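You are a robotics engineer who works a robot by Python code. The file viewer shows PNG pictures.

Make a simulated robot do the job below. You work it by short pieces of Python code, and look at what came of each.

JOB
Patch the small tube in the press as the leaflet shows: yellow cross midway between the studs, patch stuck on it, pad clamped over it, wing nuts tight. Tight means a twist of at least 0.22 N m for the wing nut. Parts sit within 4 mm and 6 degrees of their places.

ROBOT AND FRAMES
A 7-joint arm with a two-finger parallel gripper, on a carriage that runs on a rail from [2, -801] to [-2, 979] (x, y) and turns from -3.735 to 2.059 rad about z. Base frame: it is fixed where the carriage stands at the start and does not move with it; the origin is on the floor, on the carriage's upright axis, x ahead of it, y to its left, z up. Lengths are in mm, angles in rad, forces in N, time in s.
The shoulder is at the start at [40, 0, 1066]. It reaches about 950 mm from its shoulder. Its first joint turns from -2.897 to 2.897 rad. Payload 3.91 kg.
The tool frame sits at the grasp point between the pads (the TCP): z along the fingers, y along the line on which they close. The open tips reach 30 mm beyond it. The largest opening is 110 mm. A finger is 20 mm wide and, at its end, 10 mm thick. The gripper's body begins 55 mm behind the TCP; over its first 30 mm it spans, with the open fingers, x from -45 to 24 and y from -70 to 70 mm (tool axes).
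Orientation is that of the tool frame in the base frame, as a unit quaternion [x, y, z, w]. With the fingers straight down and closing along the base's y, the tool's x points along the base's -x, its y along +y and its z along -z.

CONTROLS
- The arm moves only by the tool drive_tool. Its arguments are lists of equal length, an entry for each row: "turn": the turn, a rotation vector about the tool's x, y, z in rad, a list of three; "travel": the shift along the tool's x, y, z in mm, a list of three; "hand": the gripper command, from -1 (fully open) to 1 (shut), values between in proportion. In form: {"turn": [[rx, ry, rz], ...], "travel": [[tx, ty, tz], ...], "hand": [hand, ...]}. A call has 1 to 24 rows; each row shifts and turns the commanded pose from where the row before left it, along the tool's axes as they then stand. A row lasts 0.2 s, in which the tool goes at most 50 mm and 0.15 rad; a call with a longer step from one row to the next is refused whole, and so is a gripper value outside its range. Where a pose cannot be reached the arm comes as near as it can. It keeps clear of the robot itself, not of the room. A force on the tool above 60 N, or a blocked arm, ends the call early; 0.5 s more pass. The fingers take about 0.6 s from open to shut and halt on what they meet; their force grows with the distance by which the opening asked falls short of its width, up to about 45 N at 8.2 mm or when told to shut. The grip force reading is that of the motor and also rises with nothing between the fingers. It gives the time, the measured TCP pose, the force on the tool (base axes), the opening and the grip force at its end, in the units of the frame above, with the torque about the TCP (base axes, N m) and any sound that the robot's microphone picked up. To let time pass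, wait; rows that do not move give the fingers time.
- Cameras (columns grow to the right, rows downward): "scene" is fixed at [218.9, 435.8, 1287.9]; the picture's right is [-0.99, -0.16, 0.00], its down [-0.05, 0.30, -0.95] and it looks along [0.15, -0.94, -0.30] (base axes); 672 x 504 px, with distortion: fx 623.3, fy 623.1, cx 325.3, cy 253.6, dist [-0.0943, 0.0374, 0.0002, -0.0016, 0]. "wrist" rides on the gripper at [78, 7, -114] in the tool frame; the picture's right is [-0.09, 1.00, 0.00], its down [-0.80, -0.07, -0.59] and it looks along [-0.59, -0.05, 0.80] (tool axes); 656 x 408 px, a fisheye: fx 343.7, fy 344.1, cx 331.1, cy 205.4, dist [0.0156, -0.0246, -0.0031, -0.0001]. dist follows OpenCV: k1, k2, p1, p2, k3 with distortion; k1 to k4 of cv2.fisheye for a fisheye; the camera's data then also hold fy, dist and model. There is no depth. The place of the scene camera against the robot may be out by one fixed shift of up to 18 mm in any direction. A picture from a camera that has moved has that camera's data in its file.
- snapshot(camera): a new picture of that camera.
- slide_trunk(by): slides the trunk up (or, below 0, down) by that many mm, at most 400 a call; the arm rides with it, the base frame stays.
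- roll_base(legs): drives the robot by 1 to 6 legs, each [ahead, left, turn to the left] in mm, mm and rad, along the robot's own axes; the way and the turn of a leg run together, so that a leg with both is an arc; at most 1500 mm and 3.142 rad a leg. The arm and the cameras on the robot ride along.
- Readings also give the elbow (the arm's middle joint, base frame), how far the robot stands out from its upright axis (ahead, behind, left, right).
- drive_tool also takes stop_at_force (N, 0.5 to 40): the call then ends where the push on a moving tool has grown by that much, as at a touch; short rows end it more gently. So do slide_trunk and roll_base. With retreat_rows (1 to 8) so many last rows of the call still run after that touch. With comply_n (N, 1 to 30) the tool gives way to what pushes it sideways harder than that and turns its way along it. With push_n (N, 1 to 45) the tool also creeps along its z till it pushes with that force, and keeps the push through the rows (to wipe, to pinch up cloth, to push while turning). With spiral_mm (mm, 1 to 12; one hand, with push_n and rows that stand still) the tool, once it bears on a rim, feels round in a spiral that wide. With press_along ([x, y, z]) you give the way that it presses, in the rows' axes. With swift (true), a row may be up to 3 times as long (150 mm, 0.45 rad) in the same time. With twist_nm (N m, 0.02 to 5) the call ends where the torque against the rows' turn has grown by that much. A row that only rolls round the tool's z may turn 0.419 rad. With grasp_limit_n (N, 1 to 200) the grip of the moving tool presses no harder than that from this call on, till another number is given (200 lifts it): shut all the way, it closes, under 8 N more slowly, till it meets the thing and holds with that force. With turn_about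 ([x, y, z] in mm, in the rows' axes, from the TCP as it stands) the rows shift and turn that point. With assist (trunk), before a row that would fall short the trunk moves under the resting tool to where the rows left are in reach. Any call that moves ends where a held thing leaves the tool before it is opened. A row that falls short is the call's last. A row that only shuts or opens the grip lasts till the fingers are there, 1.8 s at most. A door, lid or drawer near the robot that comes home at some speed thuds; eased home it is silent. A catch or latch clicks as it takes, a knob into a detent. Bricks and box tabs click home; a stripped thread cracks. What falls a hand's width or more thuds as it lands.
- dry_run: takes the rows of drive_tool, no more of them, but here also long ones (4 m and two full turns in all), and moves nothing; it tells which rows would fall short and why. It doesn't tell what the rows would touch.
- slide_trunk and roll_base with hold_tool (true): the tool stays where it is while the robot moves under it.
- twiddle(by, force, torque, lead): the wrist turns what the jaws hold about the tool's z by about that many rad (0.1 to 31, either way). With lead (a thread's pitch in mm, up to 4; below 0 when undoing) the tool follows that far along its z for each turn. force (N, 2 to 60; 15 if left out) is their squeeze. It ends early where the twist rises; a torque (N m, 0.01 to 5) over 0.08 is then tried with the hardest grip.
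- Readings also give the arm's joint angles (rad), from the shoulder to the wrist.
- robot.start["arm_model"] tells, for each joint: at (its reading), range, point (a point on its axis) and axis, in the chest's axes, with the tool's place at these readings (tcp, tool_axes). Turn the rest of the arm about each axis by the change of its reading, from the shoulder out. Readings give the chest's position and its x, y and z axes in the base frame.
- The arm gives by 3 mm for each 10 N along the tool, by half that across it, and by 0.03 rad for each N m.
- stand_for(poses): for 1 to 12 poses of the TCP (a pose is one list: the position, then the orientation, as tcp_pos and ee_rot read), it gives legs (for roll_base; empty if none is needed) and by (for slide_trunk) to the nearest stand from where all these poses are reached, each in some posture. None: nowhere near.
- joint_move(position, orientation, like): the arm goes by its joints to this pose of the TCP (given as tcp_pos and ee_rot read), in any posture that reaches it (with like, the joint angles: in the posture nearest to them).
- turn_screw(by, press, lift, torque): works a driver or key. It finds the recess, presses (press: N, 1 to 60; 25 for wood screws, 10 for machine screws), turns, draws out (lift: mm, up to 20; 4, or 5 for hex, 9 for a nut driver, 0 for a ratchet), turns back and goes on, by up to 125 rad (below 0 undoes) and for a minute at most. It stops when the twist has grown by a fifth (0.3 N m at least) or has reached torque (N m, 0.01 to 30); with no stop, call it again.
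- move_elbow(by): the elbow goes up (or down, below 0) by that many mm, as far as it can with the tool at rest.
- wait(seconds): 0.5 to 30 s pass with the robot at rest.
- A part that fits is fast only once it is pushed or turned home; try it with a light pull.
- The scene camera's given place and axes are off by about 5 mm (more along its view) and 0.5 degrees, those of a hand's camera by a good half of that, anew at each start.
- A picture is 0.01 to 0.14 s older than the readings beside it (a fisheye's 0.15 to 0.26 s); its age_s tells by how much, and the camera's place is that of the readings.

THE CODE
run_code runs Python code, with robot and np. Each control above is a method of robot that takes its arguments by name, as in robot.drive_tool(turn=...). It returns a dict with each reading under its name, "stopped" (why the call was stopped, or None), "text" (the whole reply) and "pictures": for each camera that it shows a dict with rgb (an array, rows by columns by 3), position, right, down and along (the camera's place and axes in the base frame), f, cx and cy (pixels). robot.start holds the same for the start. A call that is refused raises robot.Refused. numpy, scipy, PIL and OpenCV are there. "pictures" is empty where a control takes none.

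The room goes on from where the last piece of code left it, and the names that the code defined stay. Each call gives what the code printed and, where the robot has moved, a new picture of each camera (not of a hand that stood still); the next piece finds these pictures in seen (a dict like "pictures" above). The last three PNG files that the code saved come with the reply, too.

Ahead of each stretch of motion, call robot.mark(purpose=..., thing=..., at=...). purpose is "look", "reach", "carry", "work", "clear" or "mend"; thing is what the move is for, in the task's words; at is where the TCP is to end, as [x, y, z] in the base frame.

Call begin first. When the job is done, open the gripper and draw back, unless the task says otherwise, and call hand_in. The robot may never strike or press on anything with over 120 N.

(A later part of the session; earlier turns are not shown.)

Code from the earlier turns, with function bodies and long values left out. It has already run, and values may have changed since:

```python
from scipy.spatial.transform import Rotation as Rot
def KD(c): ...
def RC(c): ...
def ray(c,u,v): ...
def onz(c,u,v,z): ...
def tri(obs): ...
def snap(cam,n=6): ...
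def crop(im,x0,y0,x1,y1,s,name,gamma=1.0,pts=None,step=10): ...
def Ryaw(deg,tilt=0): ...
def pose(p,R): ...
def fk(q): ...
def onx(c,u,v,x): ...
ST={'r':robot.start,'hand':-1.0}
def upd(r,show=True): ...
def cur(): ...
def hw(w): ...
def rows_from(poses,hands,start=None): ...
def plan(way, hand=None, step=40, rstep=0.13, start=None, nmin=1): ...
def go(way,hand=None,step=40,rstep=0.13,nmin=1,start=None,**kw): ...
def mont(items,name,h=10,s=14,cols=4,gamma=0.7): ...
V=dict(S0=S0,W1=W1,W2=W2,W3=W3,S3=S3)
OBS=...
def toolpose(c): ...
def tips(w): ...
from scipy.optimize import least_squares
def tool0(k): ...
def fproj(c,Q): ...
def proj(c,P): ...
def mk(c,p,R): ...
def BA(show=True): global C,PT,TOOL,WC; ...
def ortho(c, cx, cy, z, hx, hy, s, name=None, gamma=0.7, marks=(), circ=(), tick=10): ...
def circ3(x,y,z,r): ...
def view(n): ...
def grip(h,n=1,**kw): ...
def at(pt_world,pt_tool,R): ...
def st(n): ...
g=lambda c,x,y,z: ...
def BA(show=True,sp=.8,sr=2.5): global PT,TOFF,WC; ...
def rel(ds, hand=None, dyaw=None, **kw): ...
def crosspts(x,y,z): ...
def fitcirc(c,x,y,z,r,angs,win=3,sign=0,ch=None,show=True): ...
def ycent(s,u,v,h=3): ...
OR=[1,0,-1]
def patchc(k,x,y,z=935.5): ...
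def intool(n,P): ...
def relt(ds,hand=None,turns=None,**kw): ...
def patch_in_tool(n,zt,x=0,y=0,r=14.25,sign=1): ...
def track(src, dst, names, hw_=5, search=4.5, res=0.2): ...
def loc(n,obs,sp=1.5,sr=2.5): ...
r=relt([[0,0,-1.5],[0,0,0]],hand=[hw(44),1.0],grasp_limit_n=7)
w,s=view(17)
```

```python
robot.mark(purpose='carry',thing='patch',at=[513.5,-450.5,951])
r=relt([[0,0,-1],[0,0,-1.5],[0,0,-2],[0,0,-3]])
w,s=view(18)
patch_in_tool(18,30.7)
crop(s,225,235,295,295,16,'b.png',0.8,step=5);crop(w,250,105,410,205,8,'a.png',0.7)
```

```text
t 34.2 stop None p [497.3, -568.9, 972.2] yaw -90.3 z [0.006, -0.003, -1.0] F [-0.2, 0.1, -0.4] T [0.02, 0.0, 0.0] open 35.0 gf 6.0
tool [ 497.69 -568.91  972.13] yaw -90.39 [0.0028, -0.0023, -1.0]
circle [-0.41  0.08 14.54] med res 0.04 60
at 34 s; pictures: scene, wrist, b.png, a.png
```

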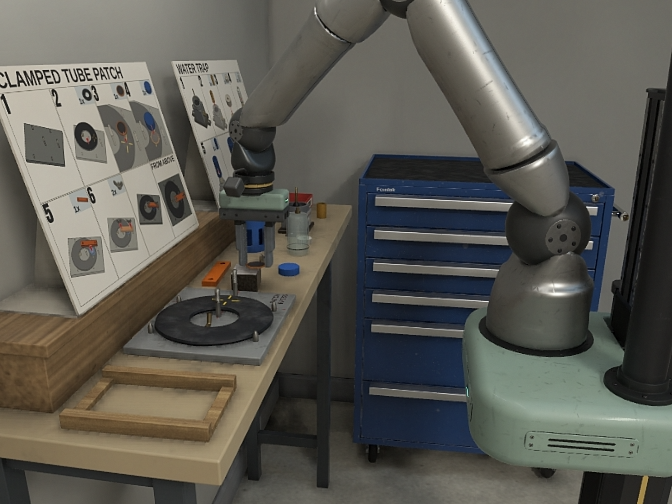

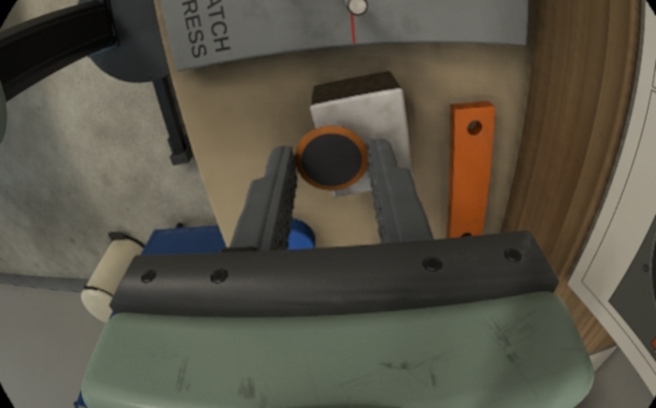

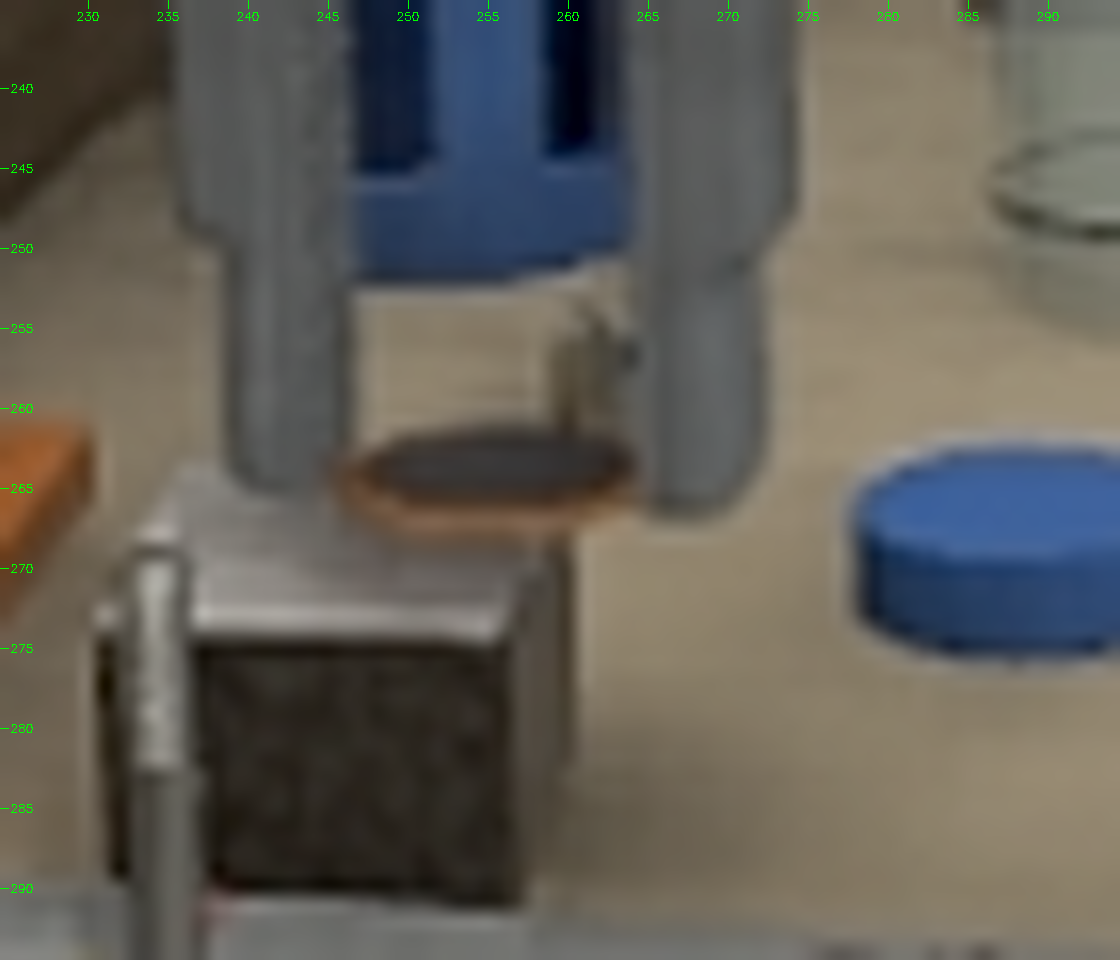

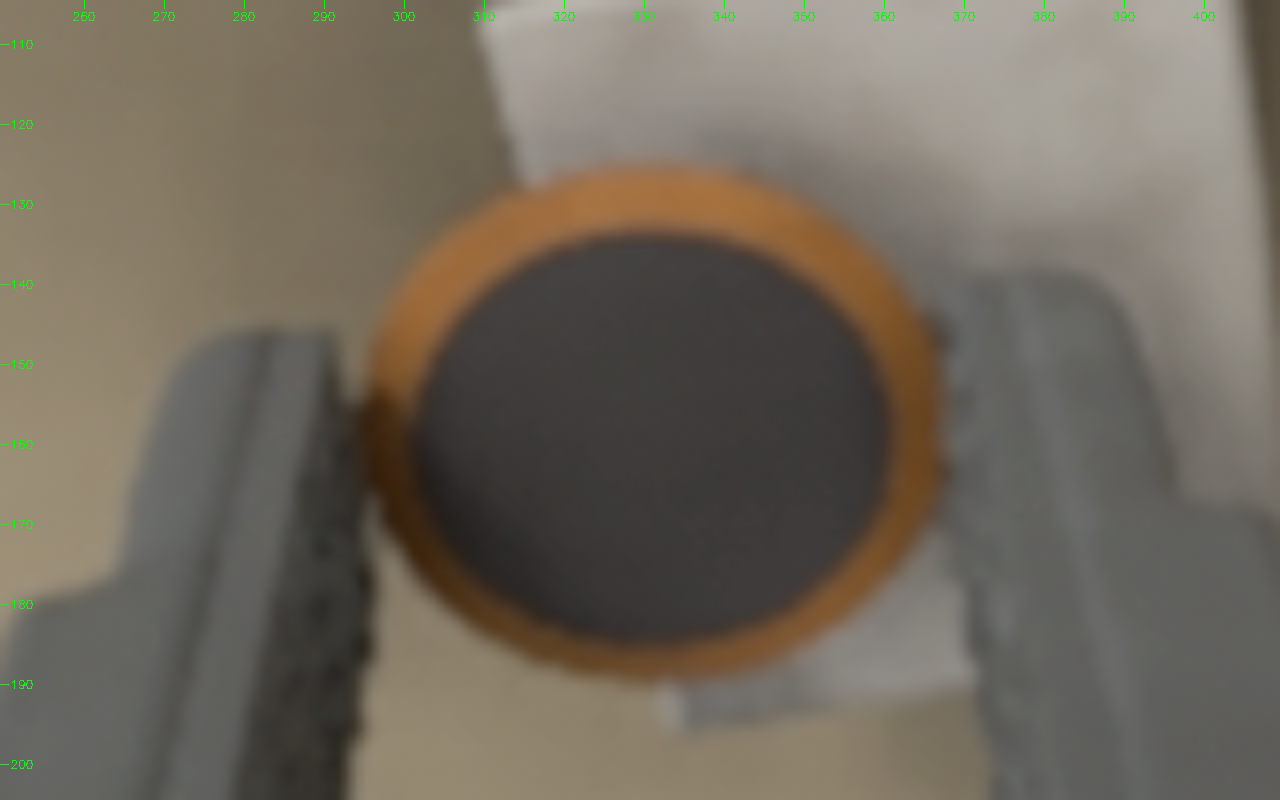

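```python
go([([499,-555,992],Ryaw(-90)),([505,-510,999],Ryaw(-90)),([512,-458,994],Ryaw(-90)),([513,-451.5,963],Ryaw(-90))],step=14,start=st(18))
w,s=view(19)
patch_in_tool(19,30.7)
crop(s,190,260,270,325,14,'b.png',0.8,step=5)
ortho(w,513,-440,920,50,50,10,'a.png',marks=[PT['redx']]);
```

```text
t 37.1 stop None p [512.0, -452.1, 962.0] yaw -89.8 z [-0.0, 0.006, -1.0] F [0.0, 0.5, -0.5] T [0.01, 0.03, 0.01] open 35.0 gf 5.1
tool [ 512.23 -452.63  962.22] yaw -89.81 [0.0008, 0.0032, -1.0]
circle [-0.41  0.06 14.56] med res 0.05 60
at 37 s; pictures: scene, wrist, b.png, a.png
```

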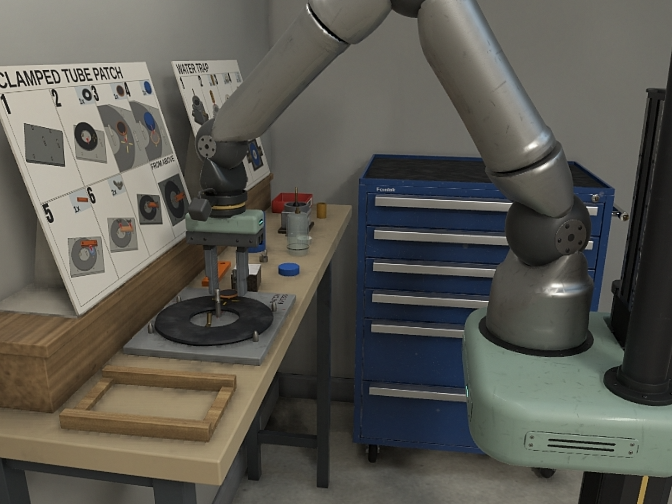

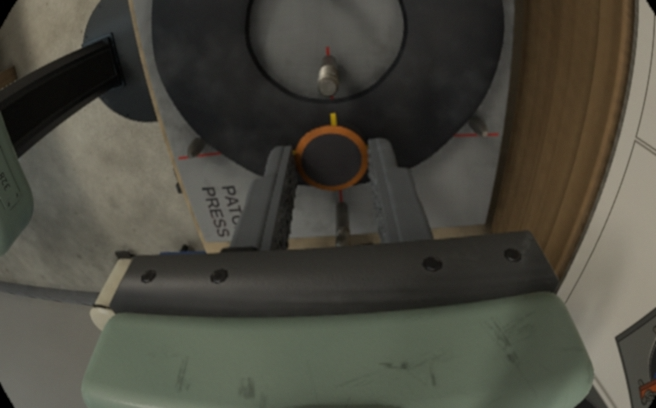

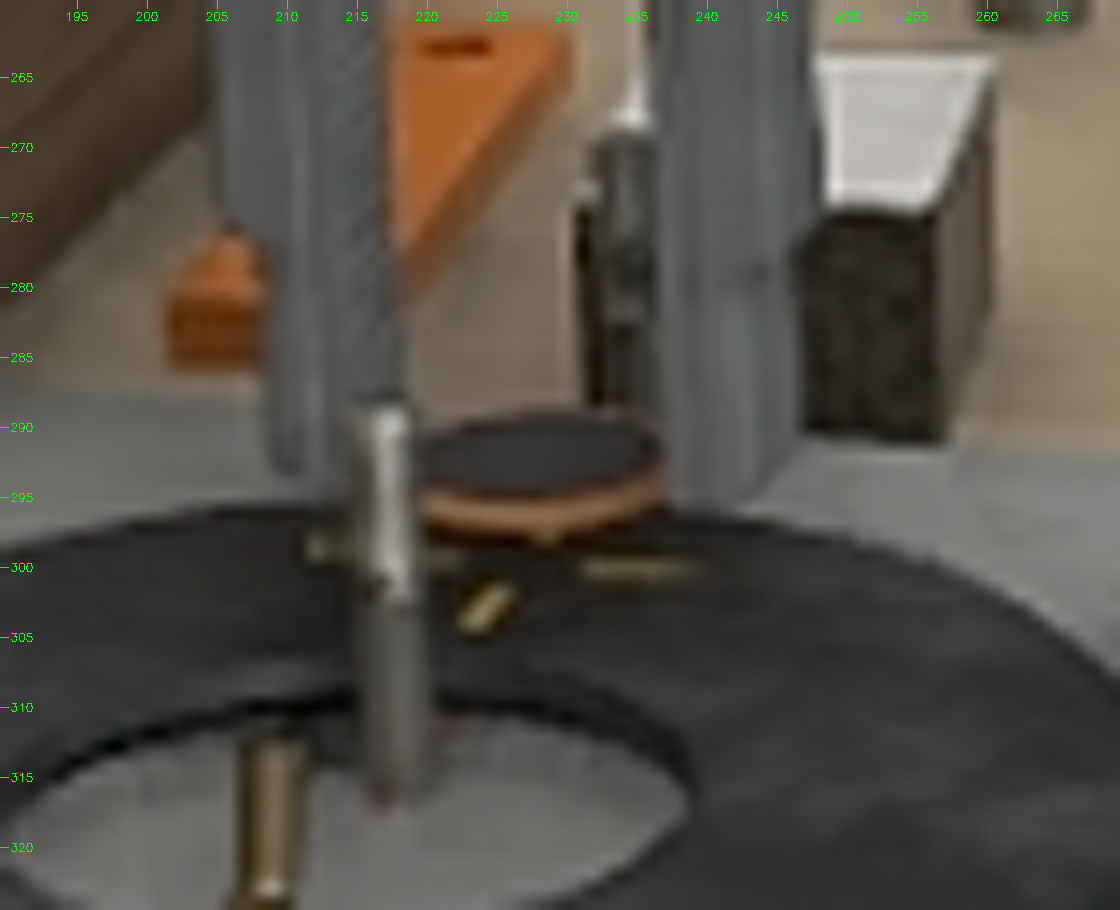

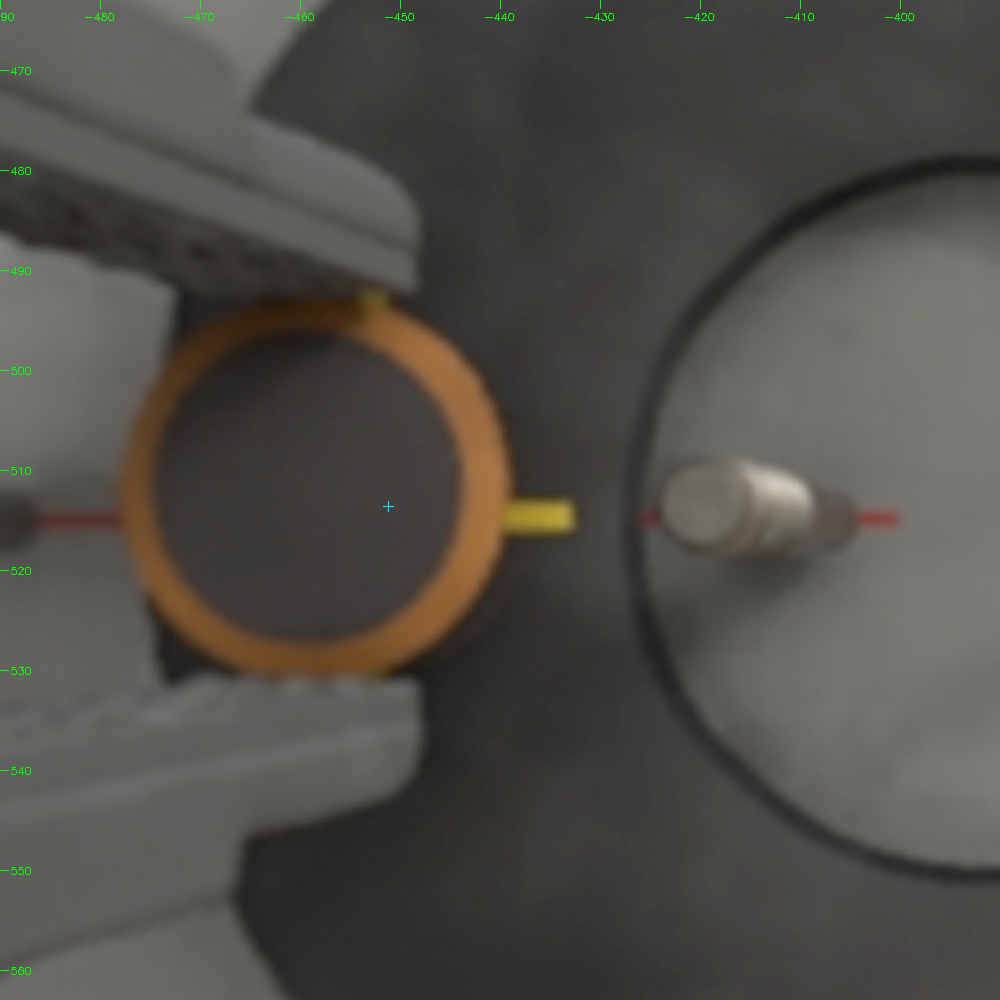

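```python
w=C['W19'];armend=g(w,514.6,-432.6,920);armL=g(w,493,-452.6,920)
o=track('W10','W19',['redendy','redend0','redendx'],hw_=3);o['top1']=g(w,513.3,-419.7,920)
loc(19,o)
w=C['W19'];print(onz(w,*armend,920),onz(w,*armL,920),'old',onz(C['W10'],381.7,75.0,920),PT['cross'],PT['redx'])
fitcirc(w,513.5,-389,916,87.2,np.r_[np.arange(170,235,3),np.arange(310,370,3)],sign=1);fitcirc(C['W10'],512.3,-387.3,916,87.2,np.arange(180,360,3),sign=1)
p,R=TOOL['W19'];print('patch',p+R@[-.4,.06,30.7])
mont([(k,w,*v) for k,v in o.items()],'a.png')
```

```text
redendy [ 1.1 -2.3  0. ] 0.96 [326.7  46.3]
redend0 [ 2.3 -1.7  0. ] 0.98 [179.2 157.7]
redendx [ 0.7 -1.9  0. ] 0.93 [497.9 133.6]
loc [ 511.31 -450.19  963.77] yaw -89.98 [-0.0049, 0.0047, -1.0] corr [-0.29  1.    1.55  0.56  2.85 -3.36] res [-0.  -0.2 -0.2  0.  -0.2  0.1  0.2  0.1]
[ 513.43 -430.69  920.  ] [ 491.58 -450.9   920.  ] old [ 511.26 -428.18  920.  ] [ 511.11 -448.61  920.01] [ 513.62 -451.14  910.91]
circle [ 513.69 -389.1    87.43] med res 0.13 42
circle [ 511.83 -386.6    87.47] med res 0.19 60
patch [ 511.22 -450.45  933.07]
at 37 s; pictures: a.png
```

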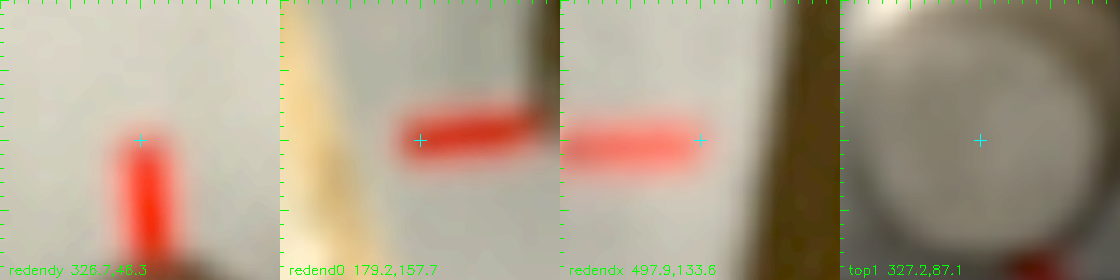

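```python
r=rel([[1.3,-.3,-4.5],[.9,-.2,-4.5]])
w,s=view(20)
LM=['redendy','redend0','redendx','top1']
loc(20,track('W19','W20',LM,hw_=4))
p,R=TOOL['W20'];print('patch',p+R@[-.4,.06,30.7])
crop(w,250,105,410,205,8,'a.png',0.6)
```

```text
t 37.8 stop None p [514.2, -452.6, 953.8] yaw -89.8 z [-0.0, 0.006, -1.0] F [0.1, -0.4, 0.3] T [0.0, -0.02, -0.01] open 35.0 gf 5.4
tool [ 514.45 -453.43  953.92] yaw -89.89 [0.0005, 0.0059, -1.0]
redendy [ 1.7 -1.5  0. ] 0.98 [322.5  46.7]
redend0 [ 3.5 -0.7  0. ] 0.97 [171.6 162.4]
redendx [ 0.3 -0.7  0. ] 0.99 [500.2 137. ]
top1 [ 1.7 -1.3  0. ] 0.95 [322.3  90.2]
loc [ 512.89 -451.36  956.65] yaw -89.98 [-0.0027, 0.0058, -1.0] corr [-0.94  0.63  2.73 -1.    0.29 -1.98] res [ 0.1 -0.  -0.1  0.1 -0.   0.1  0.  -0.1]
patch [ 512.87 -451.58  925.95]
at 38 s; pictures: scene, wrist, a.png
```

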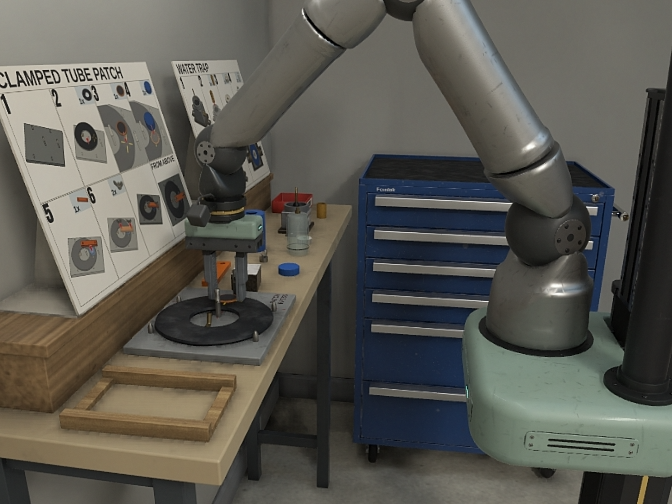

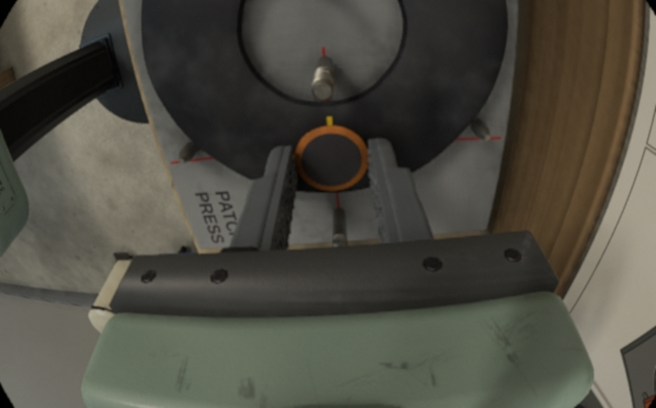

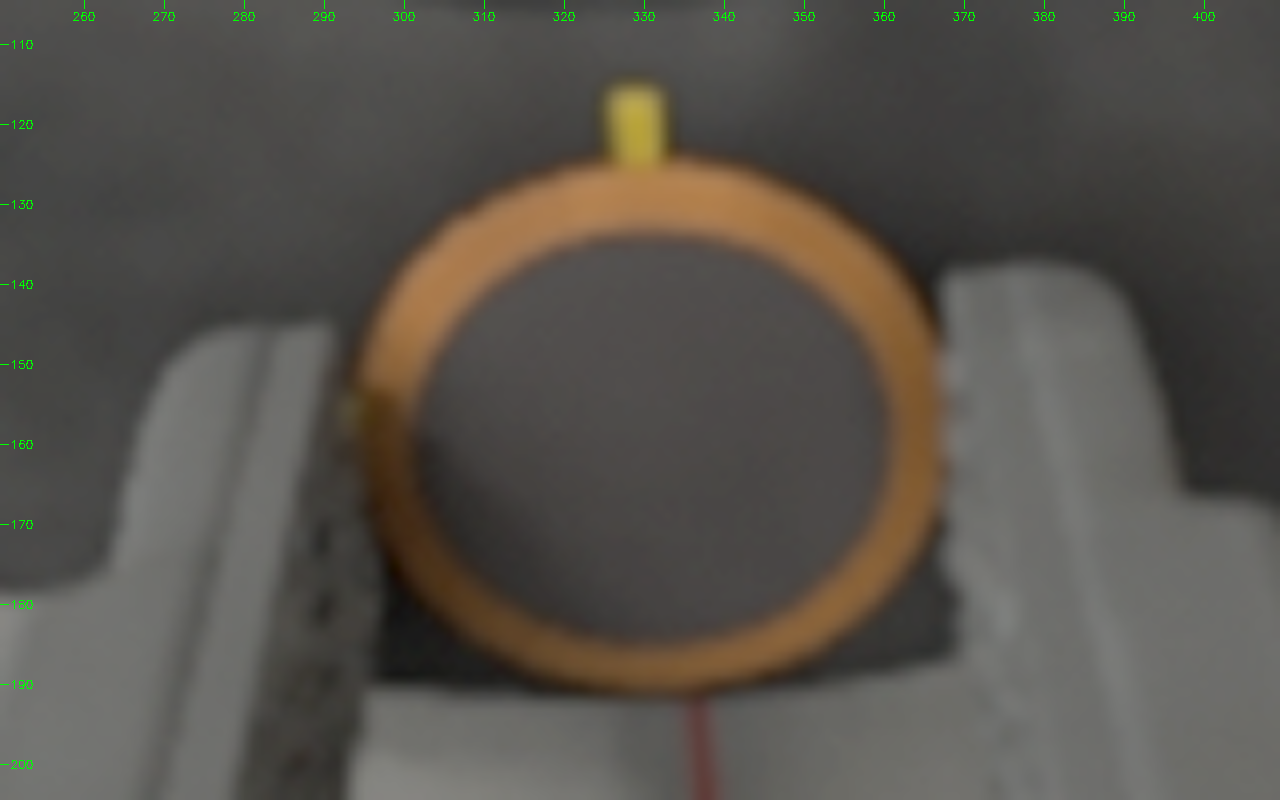

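```python
r=rel([[.5,.3,-1.5],[0,0,-1]]+[[0,0,-.7]]*9,stop_at_force=4)
w,s=view(21)
loc(21,track('W19','W21',LM,hw_=4))
p,R=TOOL['W21'];q=patch_in_tool(21,30.7);print('patch',p+R@[q[0],q[1],30.7])
crop(w,250,105,410,205,8,'a.png',0.6)
crop(s,190,260,270,325,14,'b.png',0.8,step=5)
```

```text
t 39.6 stop stopped in row 7: the force on the tool changed by as much as was asked; the commanded pose now lies on the row's line, as far along as the tool got p [514.0, -452.6, 951.0] yaw -89.8 z [-0.0, 0.006, -1.0] F [0.0, 0.3, -0.8] T [-0.02, -0.02, 0.0] open 35.0 gf 5.2
tool [ 514.04 -453.58  951.51] yaw -89.84 [-0.0003, 0.0049, -1.0]
redendy [ 0.3 -2.1  0. ] 0.99 [320.4  48.7]
redend0 [ 0.9 -2.1  0. ] 0.98 [167.4 166.7]
redendx [ 0.3 -1.9  0. ] 0.99 [502.4 140.8]
top1 [ 0.3 -2.3  0. ] 0.95 [319.5  94.9]
loc [ 513.71 -451.24  951.99] yaw -89.99 [-0.0034, 0.0038, -1.0] corr [ 0.28  0.9   0.48 -2.11  0.26 -3.  ] res [ 0.1  0.  -0.1  0.1 -0.1  0.2 -0.  -0.2]
circle [-0.43  0.09 14.55] med res 0.04 60
patch [ 513.7  -451.55  921.29]
at 40 s; pictures: scene, wrist, a.png, b.png
```

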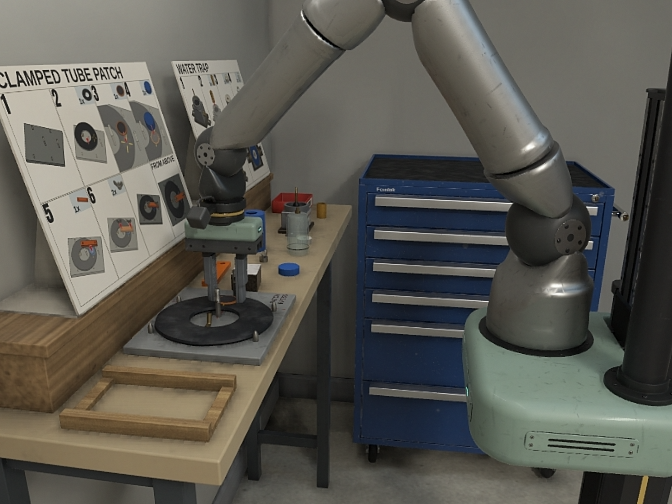

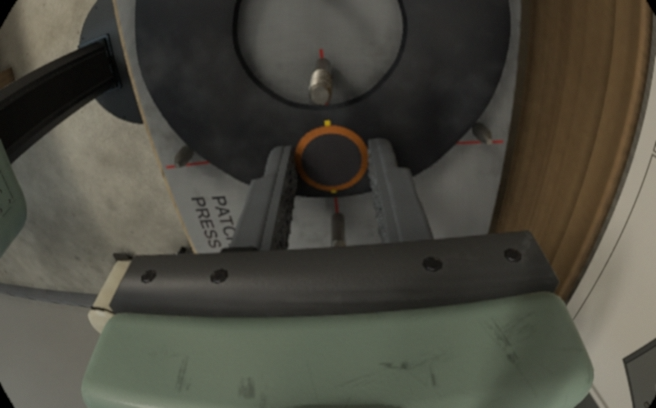

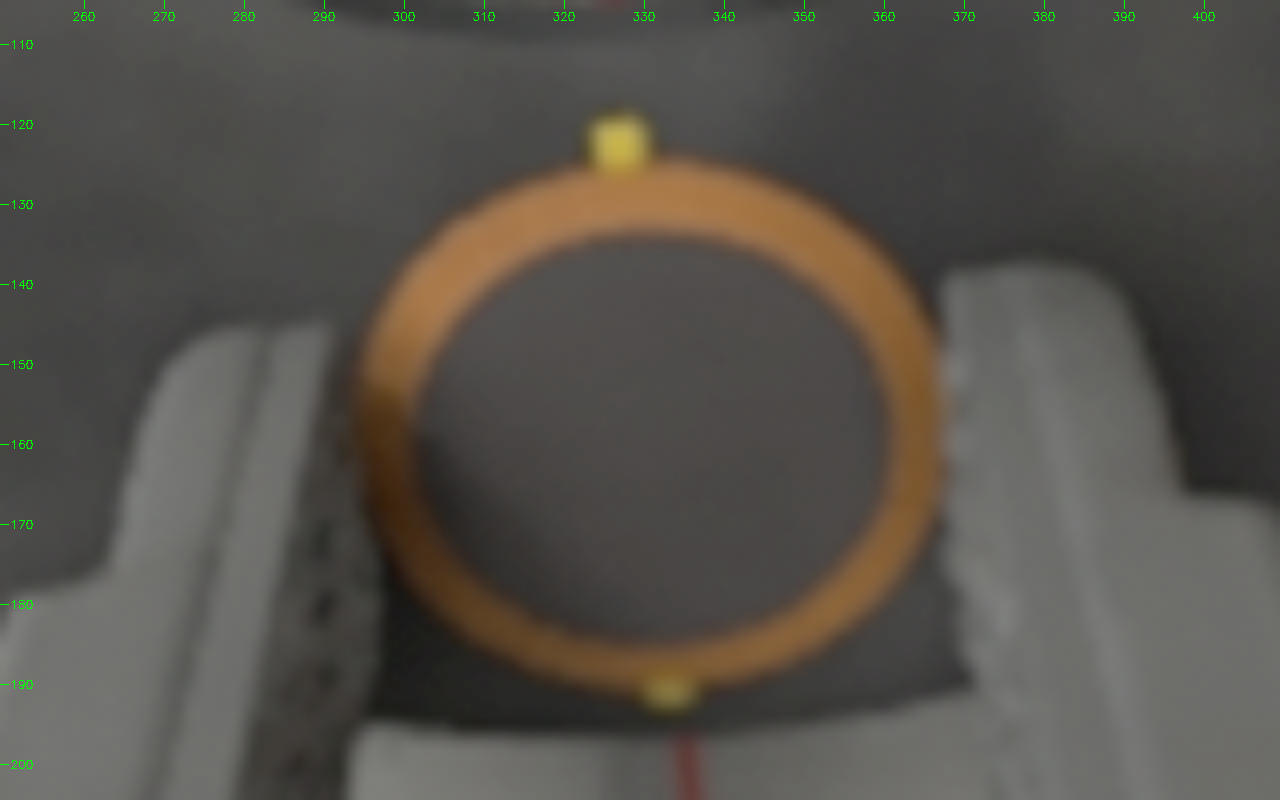

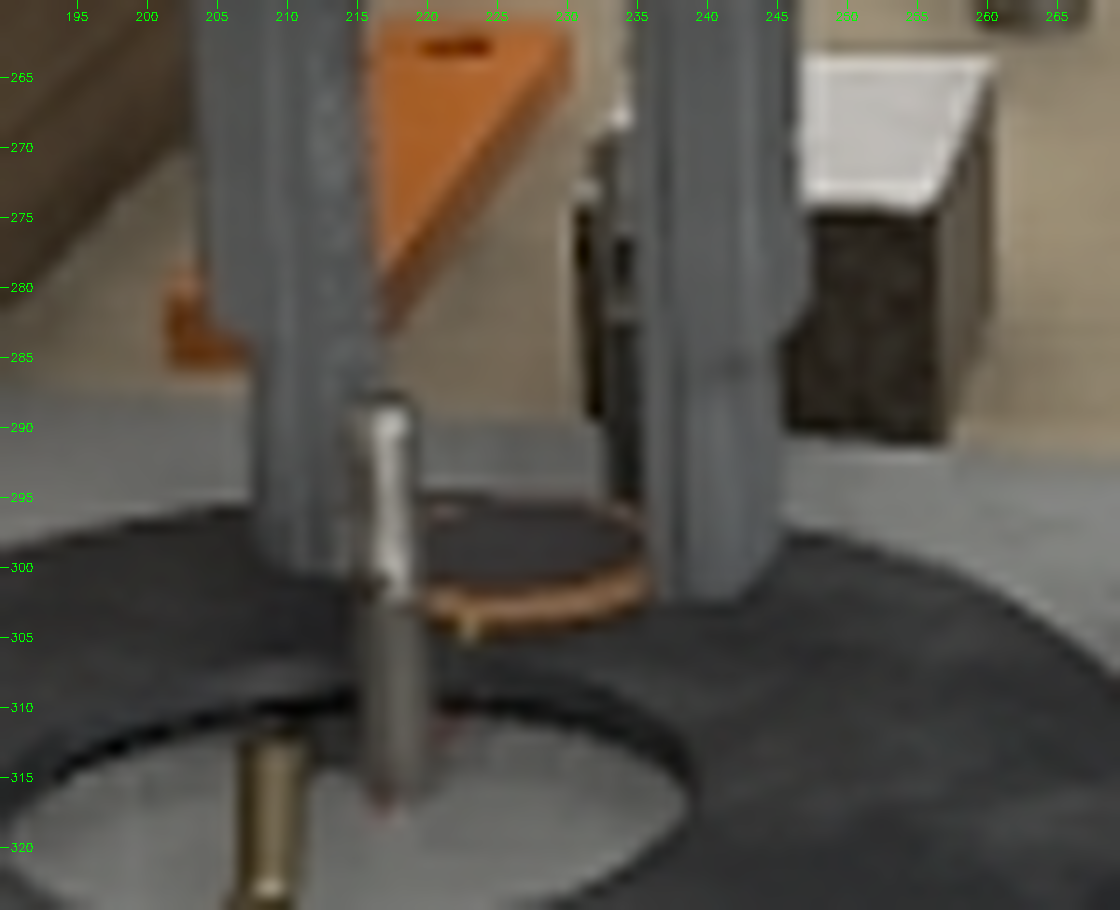

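```python
robot.mark(purpose='work',thing='patch',at=[514,-452.6,952.5])
grip(hw(42))
relt([[0,0,-4],[0,0,-3]])
w,s=view(22)
loc(22,track('W19','W22',LM,hw_=4))
print(fitcirc(C['W22'],513.6,-451.3,921.3,14.4,np.arange(0,360,6),sign=1,ch=OR,win=2.5))
crop(w,250,105,410,205,8,'a.png',0.6)
```

```text
t 40.2 stop None p [514.8, -453.2, 950.7] yaw -89.8 z [-0.0, 0.006, -1.0] F [0.4, -1.4, 0.3] T [0.0, 0.02, -0.03] open 41.9 gf 0.1
t 40.9 stop None p [514.5, -452.3, 959.5] yaw -89.8 z [0.001, 0.004, -1.0] F [-0.5, 0.1, -0.3] T [-0.03, 0.02, 0.02] open 41.9 gf 0.0
tool [ 514.8  -452.94  958.99] yaw -89.86 [0.0027, 0.004, -1.0]
redendy [ 0.7 -1.7  0. ] 0.98 [319.8  46.4]
redend0 [ 0.9 -1.9  0. ] 0.98 [171.  161.2]
redendx [ 1.5 -1.9  0. ] 0.99 [497.2 135.6]
top1 [ 0.7 -1.9  0. ] 0.97 [319.1  89.3]
loc [ 514.04 -451.25  958.48] yaw -90.00 [-0.0017, 0.0039, -1.0] corr [-0.14  0.25 -0.51 -1.03  1.6  -2.91] res [ 0.2 -0.1 -0.1  0.1 -0.2  0.1 -0.  -0.1]
circle [ 514.21 -451.48   14.56] med res 0.06 60
[ 514.21 -451.48   14.56]
at 41 s; pictures: scene, wrist, a.png
```

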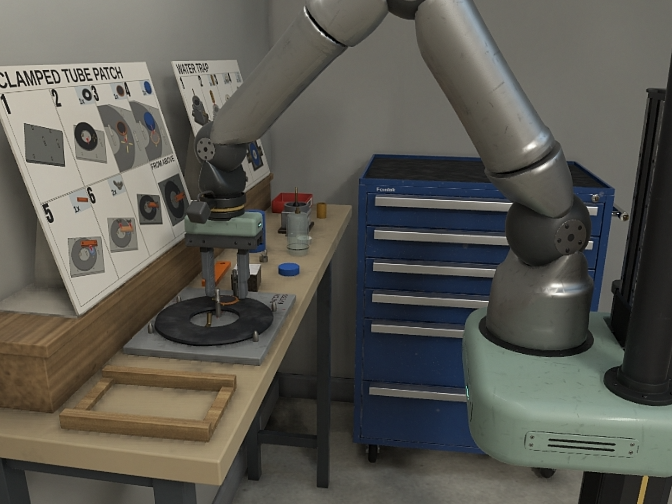

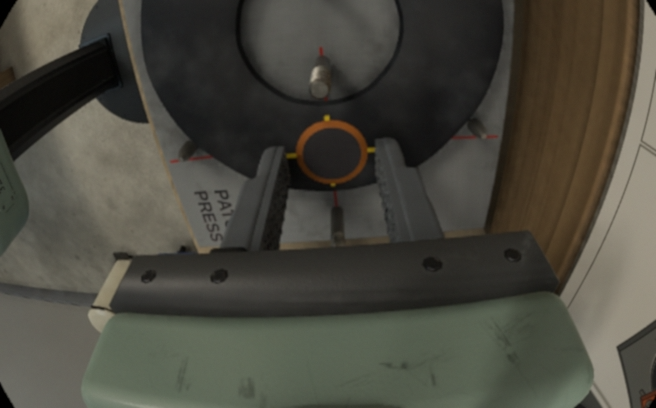

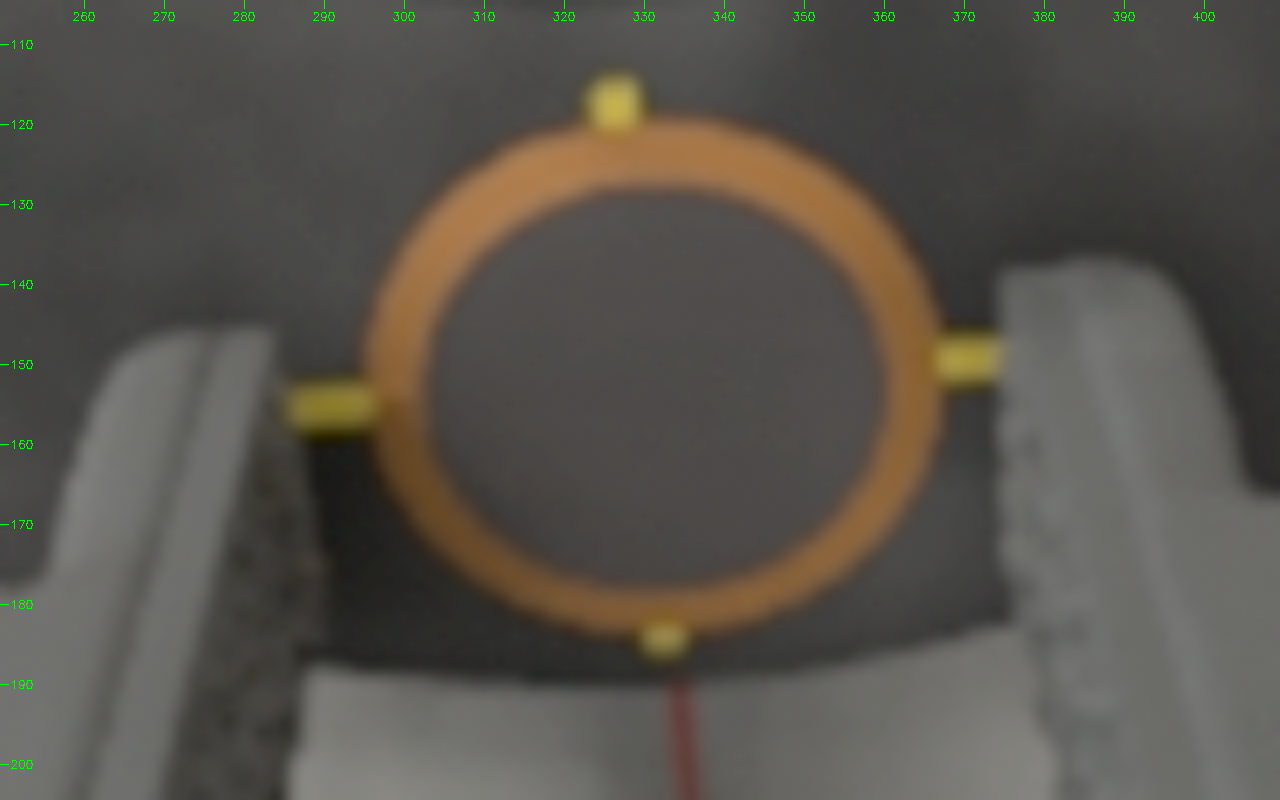

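```python
r=relt([[0,0,0],[0,0,3.5],[0,0,2],[0,0,2],[0,0,2],[0,0,1.5]]+[[0,0,0]]*10,hand=hw(5),grasp_limit_n=15);print(r['text'])
# pad and other parts
BL=[-1,0,1]
for k,zz in(('W1',911),('W2',911)): fitcirc(C[k],459,-648,zz,20,np.arange(0,360,6),sign=-1,ch=BL,win=6)
ortho(C['W1'],530,-660,911,100,100,6,'a.png');ortho(C['W2'],530,-660,911,100,100,6,'b.png');
```

```text
t 46.5 stop None p [515.7, -453.0, 952.6] yaw -89.8 z [0.001, 0.004, -1.0] F [-1.6, 1.7, 15.5] T [-0.02, 0.06, 0.05] open 5.6 gf 0.1
t: 46.5
tcp_pos: [515.7, -453.0, 952.6]
ee_rot: [0.706, 0.709, 0.002, -0.001]
wrist_force: [-1.6, 1.7, 15.5]
mean force: [-1.72, 0.4, 15.08]
wrist_torque: [-0.02, 0.06, 0.05]
opening: 5.6
gripper_force: 0.1
joint angles: [-0.41, 0.503, -0.534, 1.936, 0.358, 0.798, 1.244]
elbow: [246.6, -377.3, 1384.1]
joints allow a turn about the tool's z of: [2.269, -5.411]
trunk travel left (down, up): [-511.0, 79.0]
robot x, y, heading: [3.3, -446.7, 0.001]
stands out: [569.0, 209.0, 1634.0, 566.0]
chest position: [0.5, -444.4, 1066.9]
chest axes: [[1.0, 0.0, 0.0007], [0.0, 1.0, 0.0], [-0.0007, 0.0, 1.0]]
circle [ 458.25 -650.63   19.91] med res 0.28 60
circle [ 458.37 -650.95   19.85] med res 0.30 60
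at 47 s; pictures: scene, wrist, a.png, b.png
```

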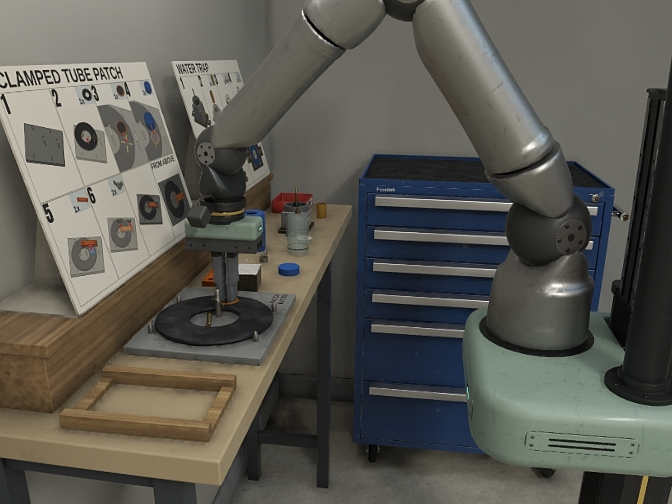

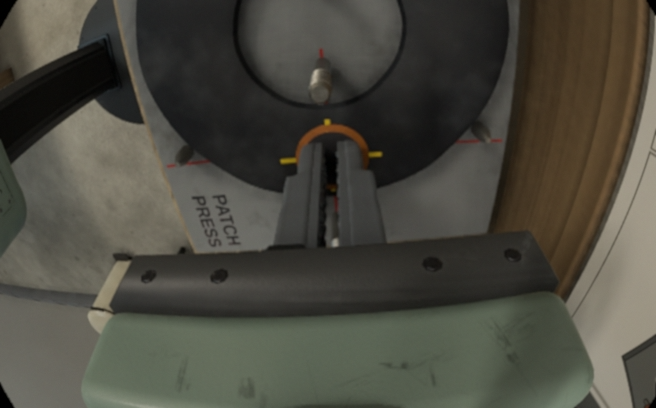

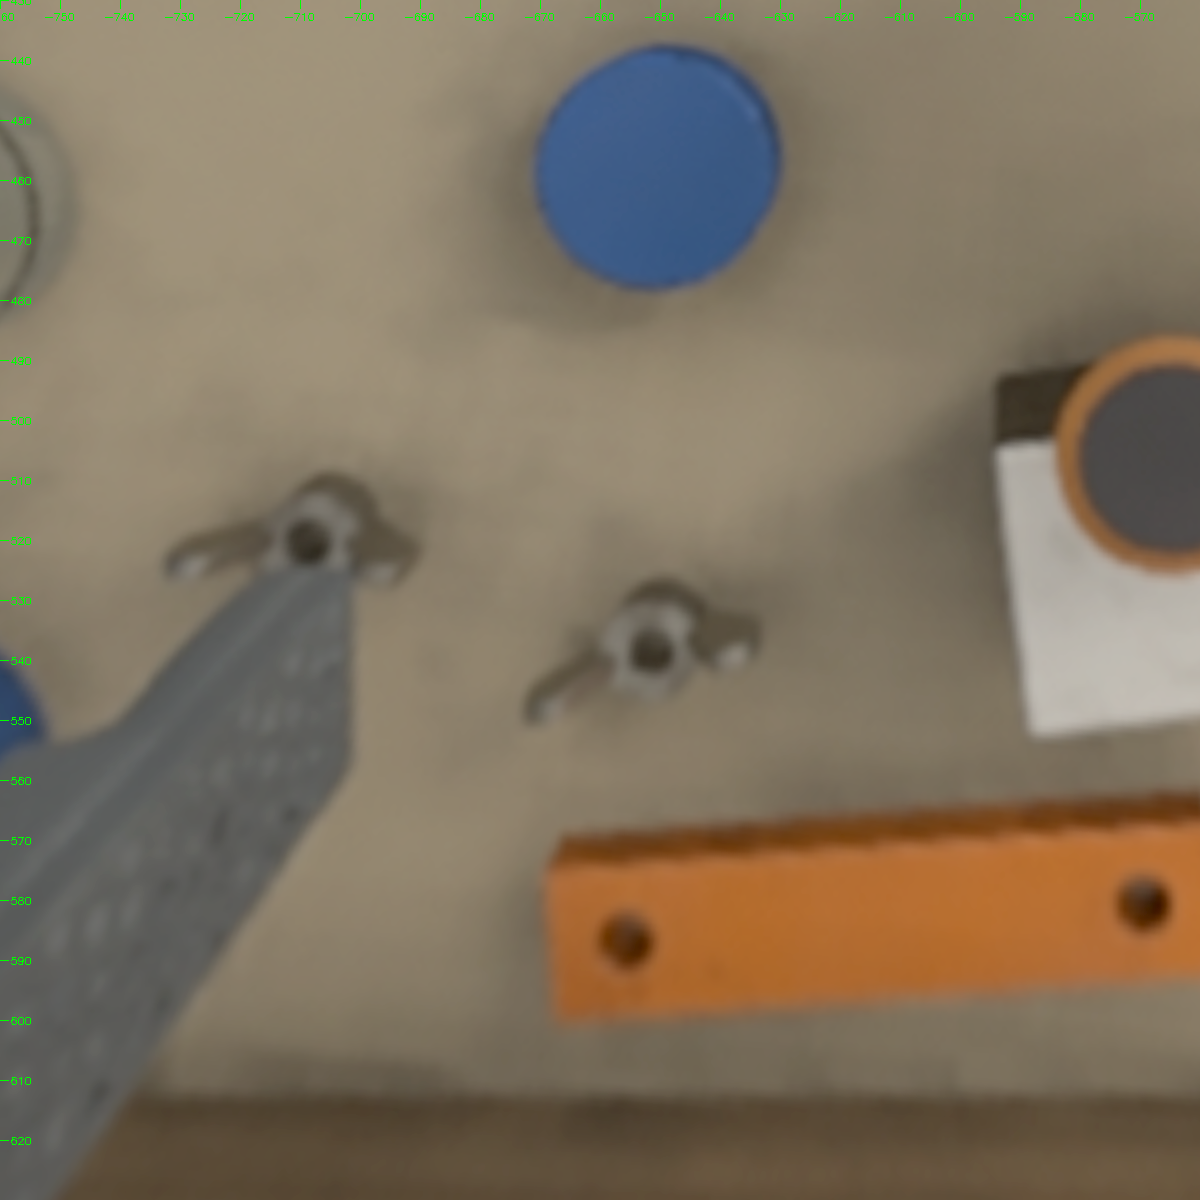

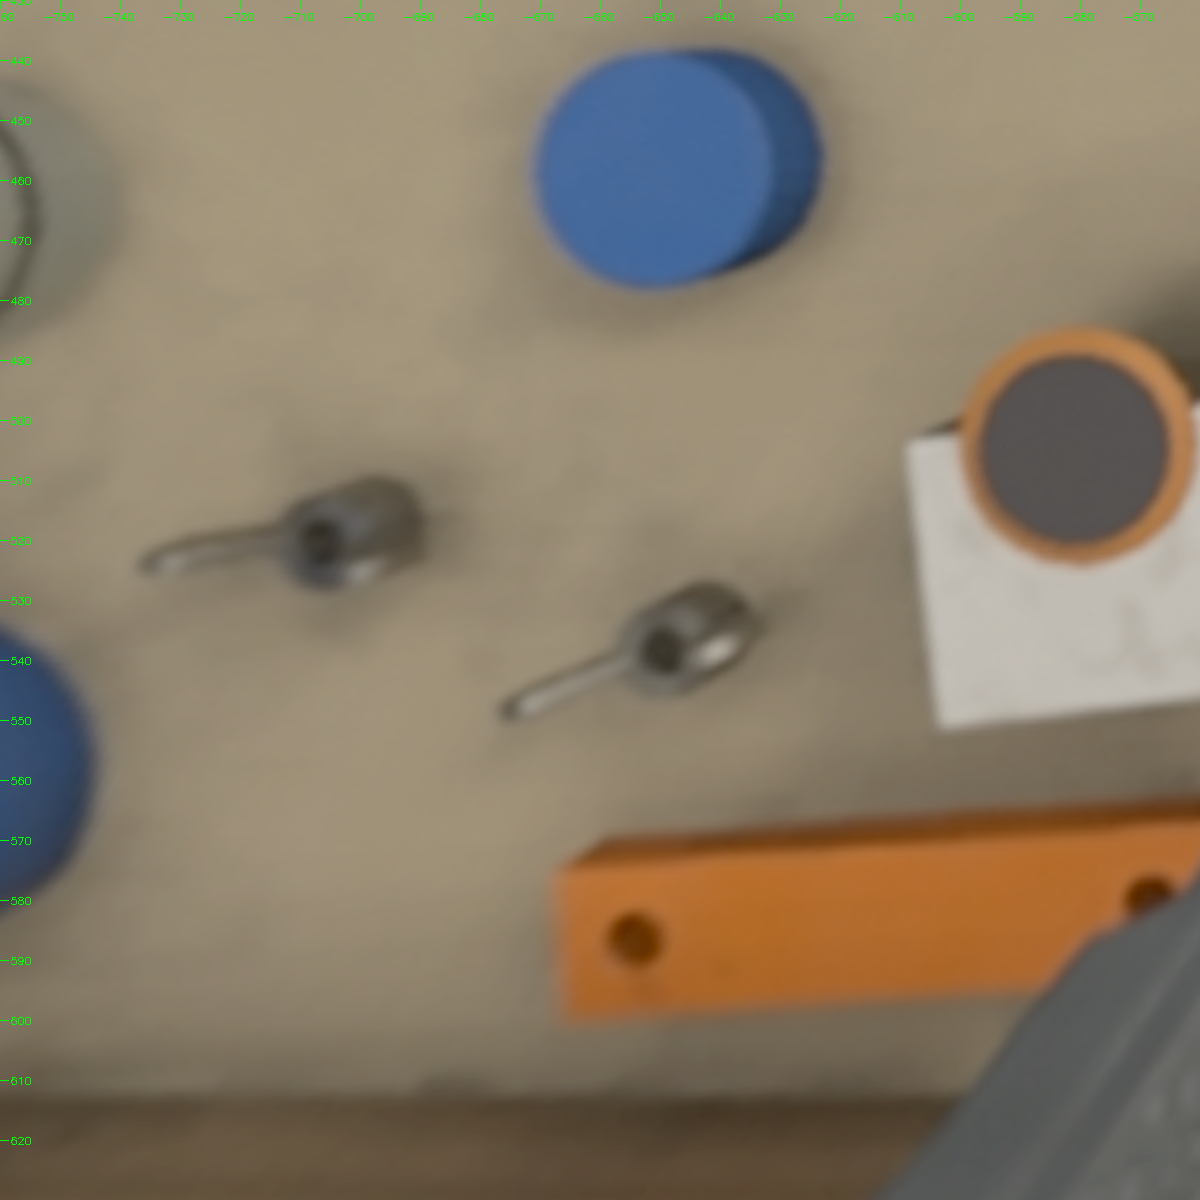

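```python
robot.mark(purpose='reach',thing='pad',at=[458.3,-651,933])
def go2(way,hands,step=24,rstep=.13,start=None,**kw):
    rows=plan(way,None,step,rstep,start);n=len(rows['hand']);rows['hand']=[float(h) for h in (hands+[hands[-1]]*n)[:n]]
    r=robot.drive_tool(**rows,**kw);ST['hand']=rows['hand'][-1];return upd(r)
p,R=cur()
go2([([515,-453,972],Ryaw(-90)),([503,-480,999],Ryaw(-90)),([468,-600,992],Ryaw(-90)),([458.8,-651,966],Ryaw(-90)),([458.8,-653,950],Ryaw(-90))],[hw(5),hw(5),hw(54)],step=25,start=(p+[0,0,-4.5],R),grasp_limit_n=20)
w,s=view(23)
ortho(w,480,-640,911,70,70,7,'a.png',circ=[(458.3,-651,19.85)]);
fitcirc(w,458.3,-653,911,19.85,np.arange(0,360,6),sign=-1,ch=BL,win=5)
```

```text
t 49.3 stop None p [457.8, -651.6, 948.7] yaw -90.3 z [-0.001, -0.004, -1.0] F [0.1, -0.5, -0.1] T [-0.02, 0.01, 0.0] open 54.1 gf 0.0
tool [ 457.95 -652.05  948.66] yaw -90.30 [-0.0018, -0.0039, -1.0]
circle [ 458.87 -652.92   19.76] med res 0.20 60
at 49 s; pictures: scene, wrist, a.png
```

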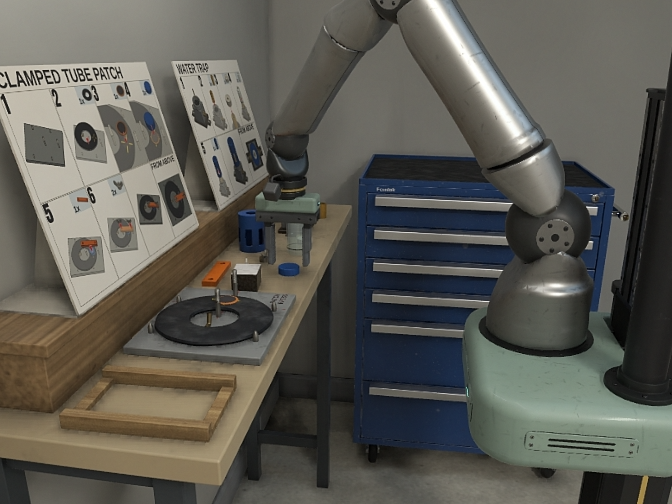

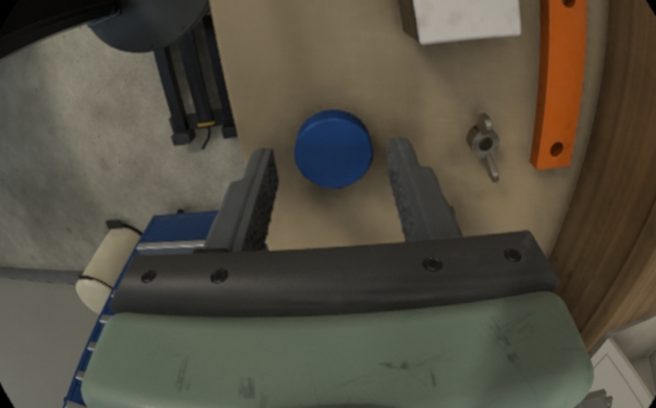

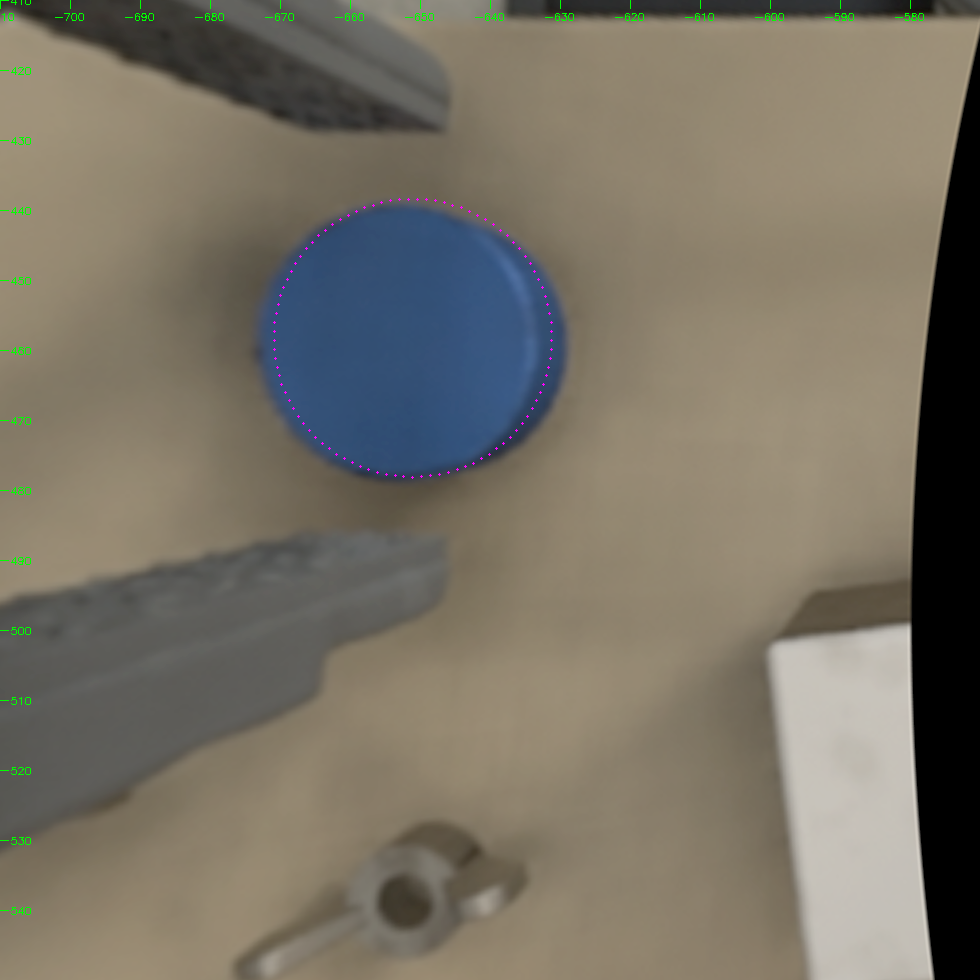

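```python
r=rel([[.6,-.6,-7],[.3,-.2,-5],[0,0,-3.3],[0,0,0]],hand=[hw(54)]*3+[1.0],grasp_limit_n=15)
w,s=view(24)
def tcam(n): return mk(V['W%d'%n],WC['position'],RC(WC))
padT=fitcirc(tcam(24),0,0,22.5,19.85,np.r_[np.arange(110,250,4)],sign=-1,ch=BL,win=4)
crop(s,255,235,325,295,12,'b.png',0.8,step=5)
```

```text
t 51.6 stop None p [458.6, -652.3, 931.0] yaw -90.3 z [-0.001, -0.004, -1.0] F [0.2, 0.0, -0.9] T [-0.01, 0.03, 0.01] open 38.4 gf 12.9
tool [ 459.04 -653.66  932.  ] yaw -90.30 [0.0008, -0.004, -1.0]
circle [-1.35 -0.01 19.44] med res 0.06 35
at 52 s; pictures: scene, wrist, b.png
```

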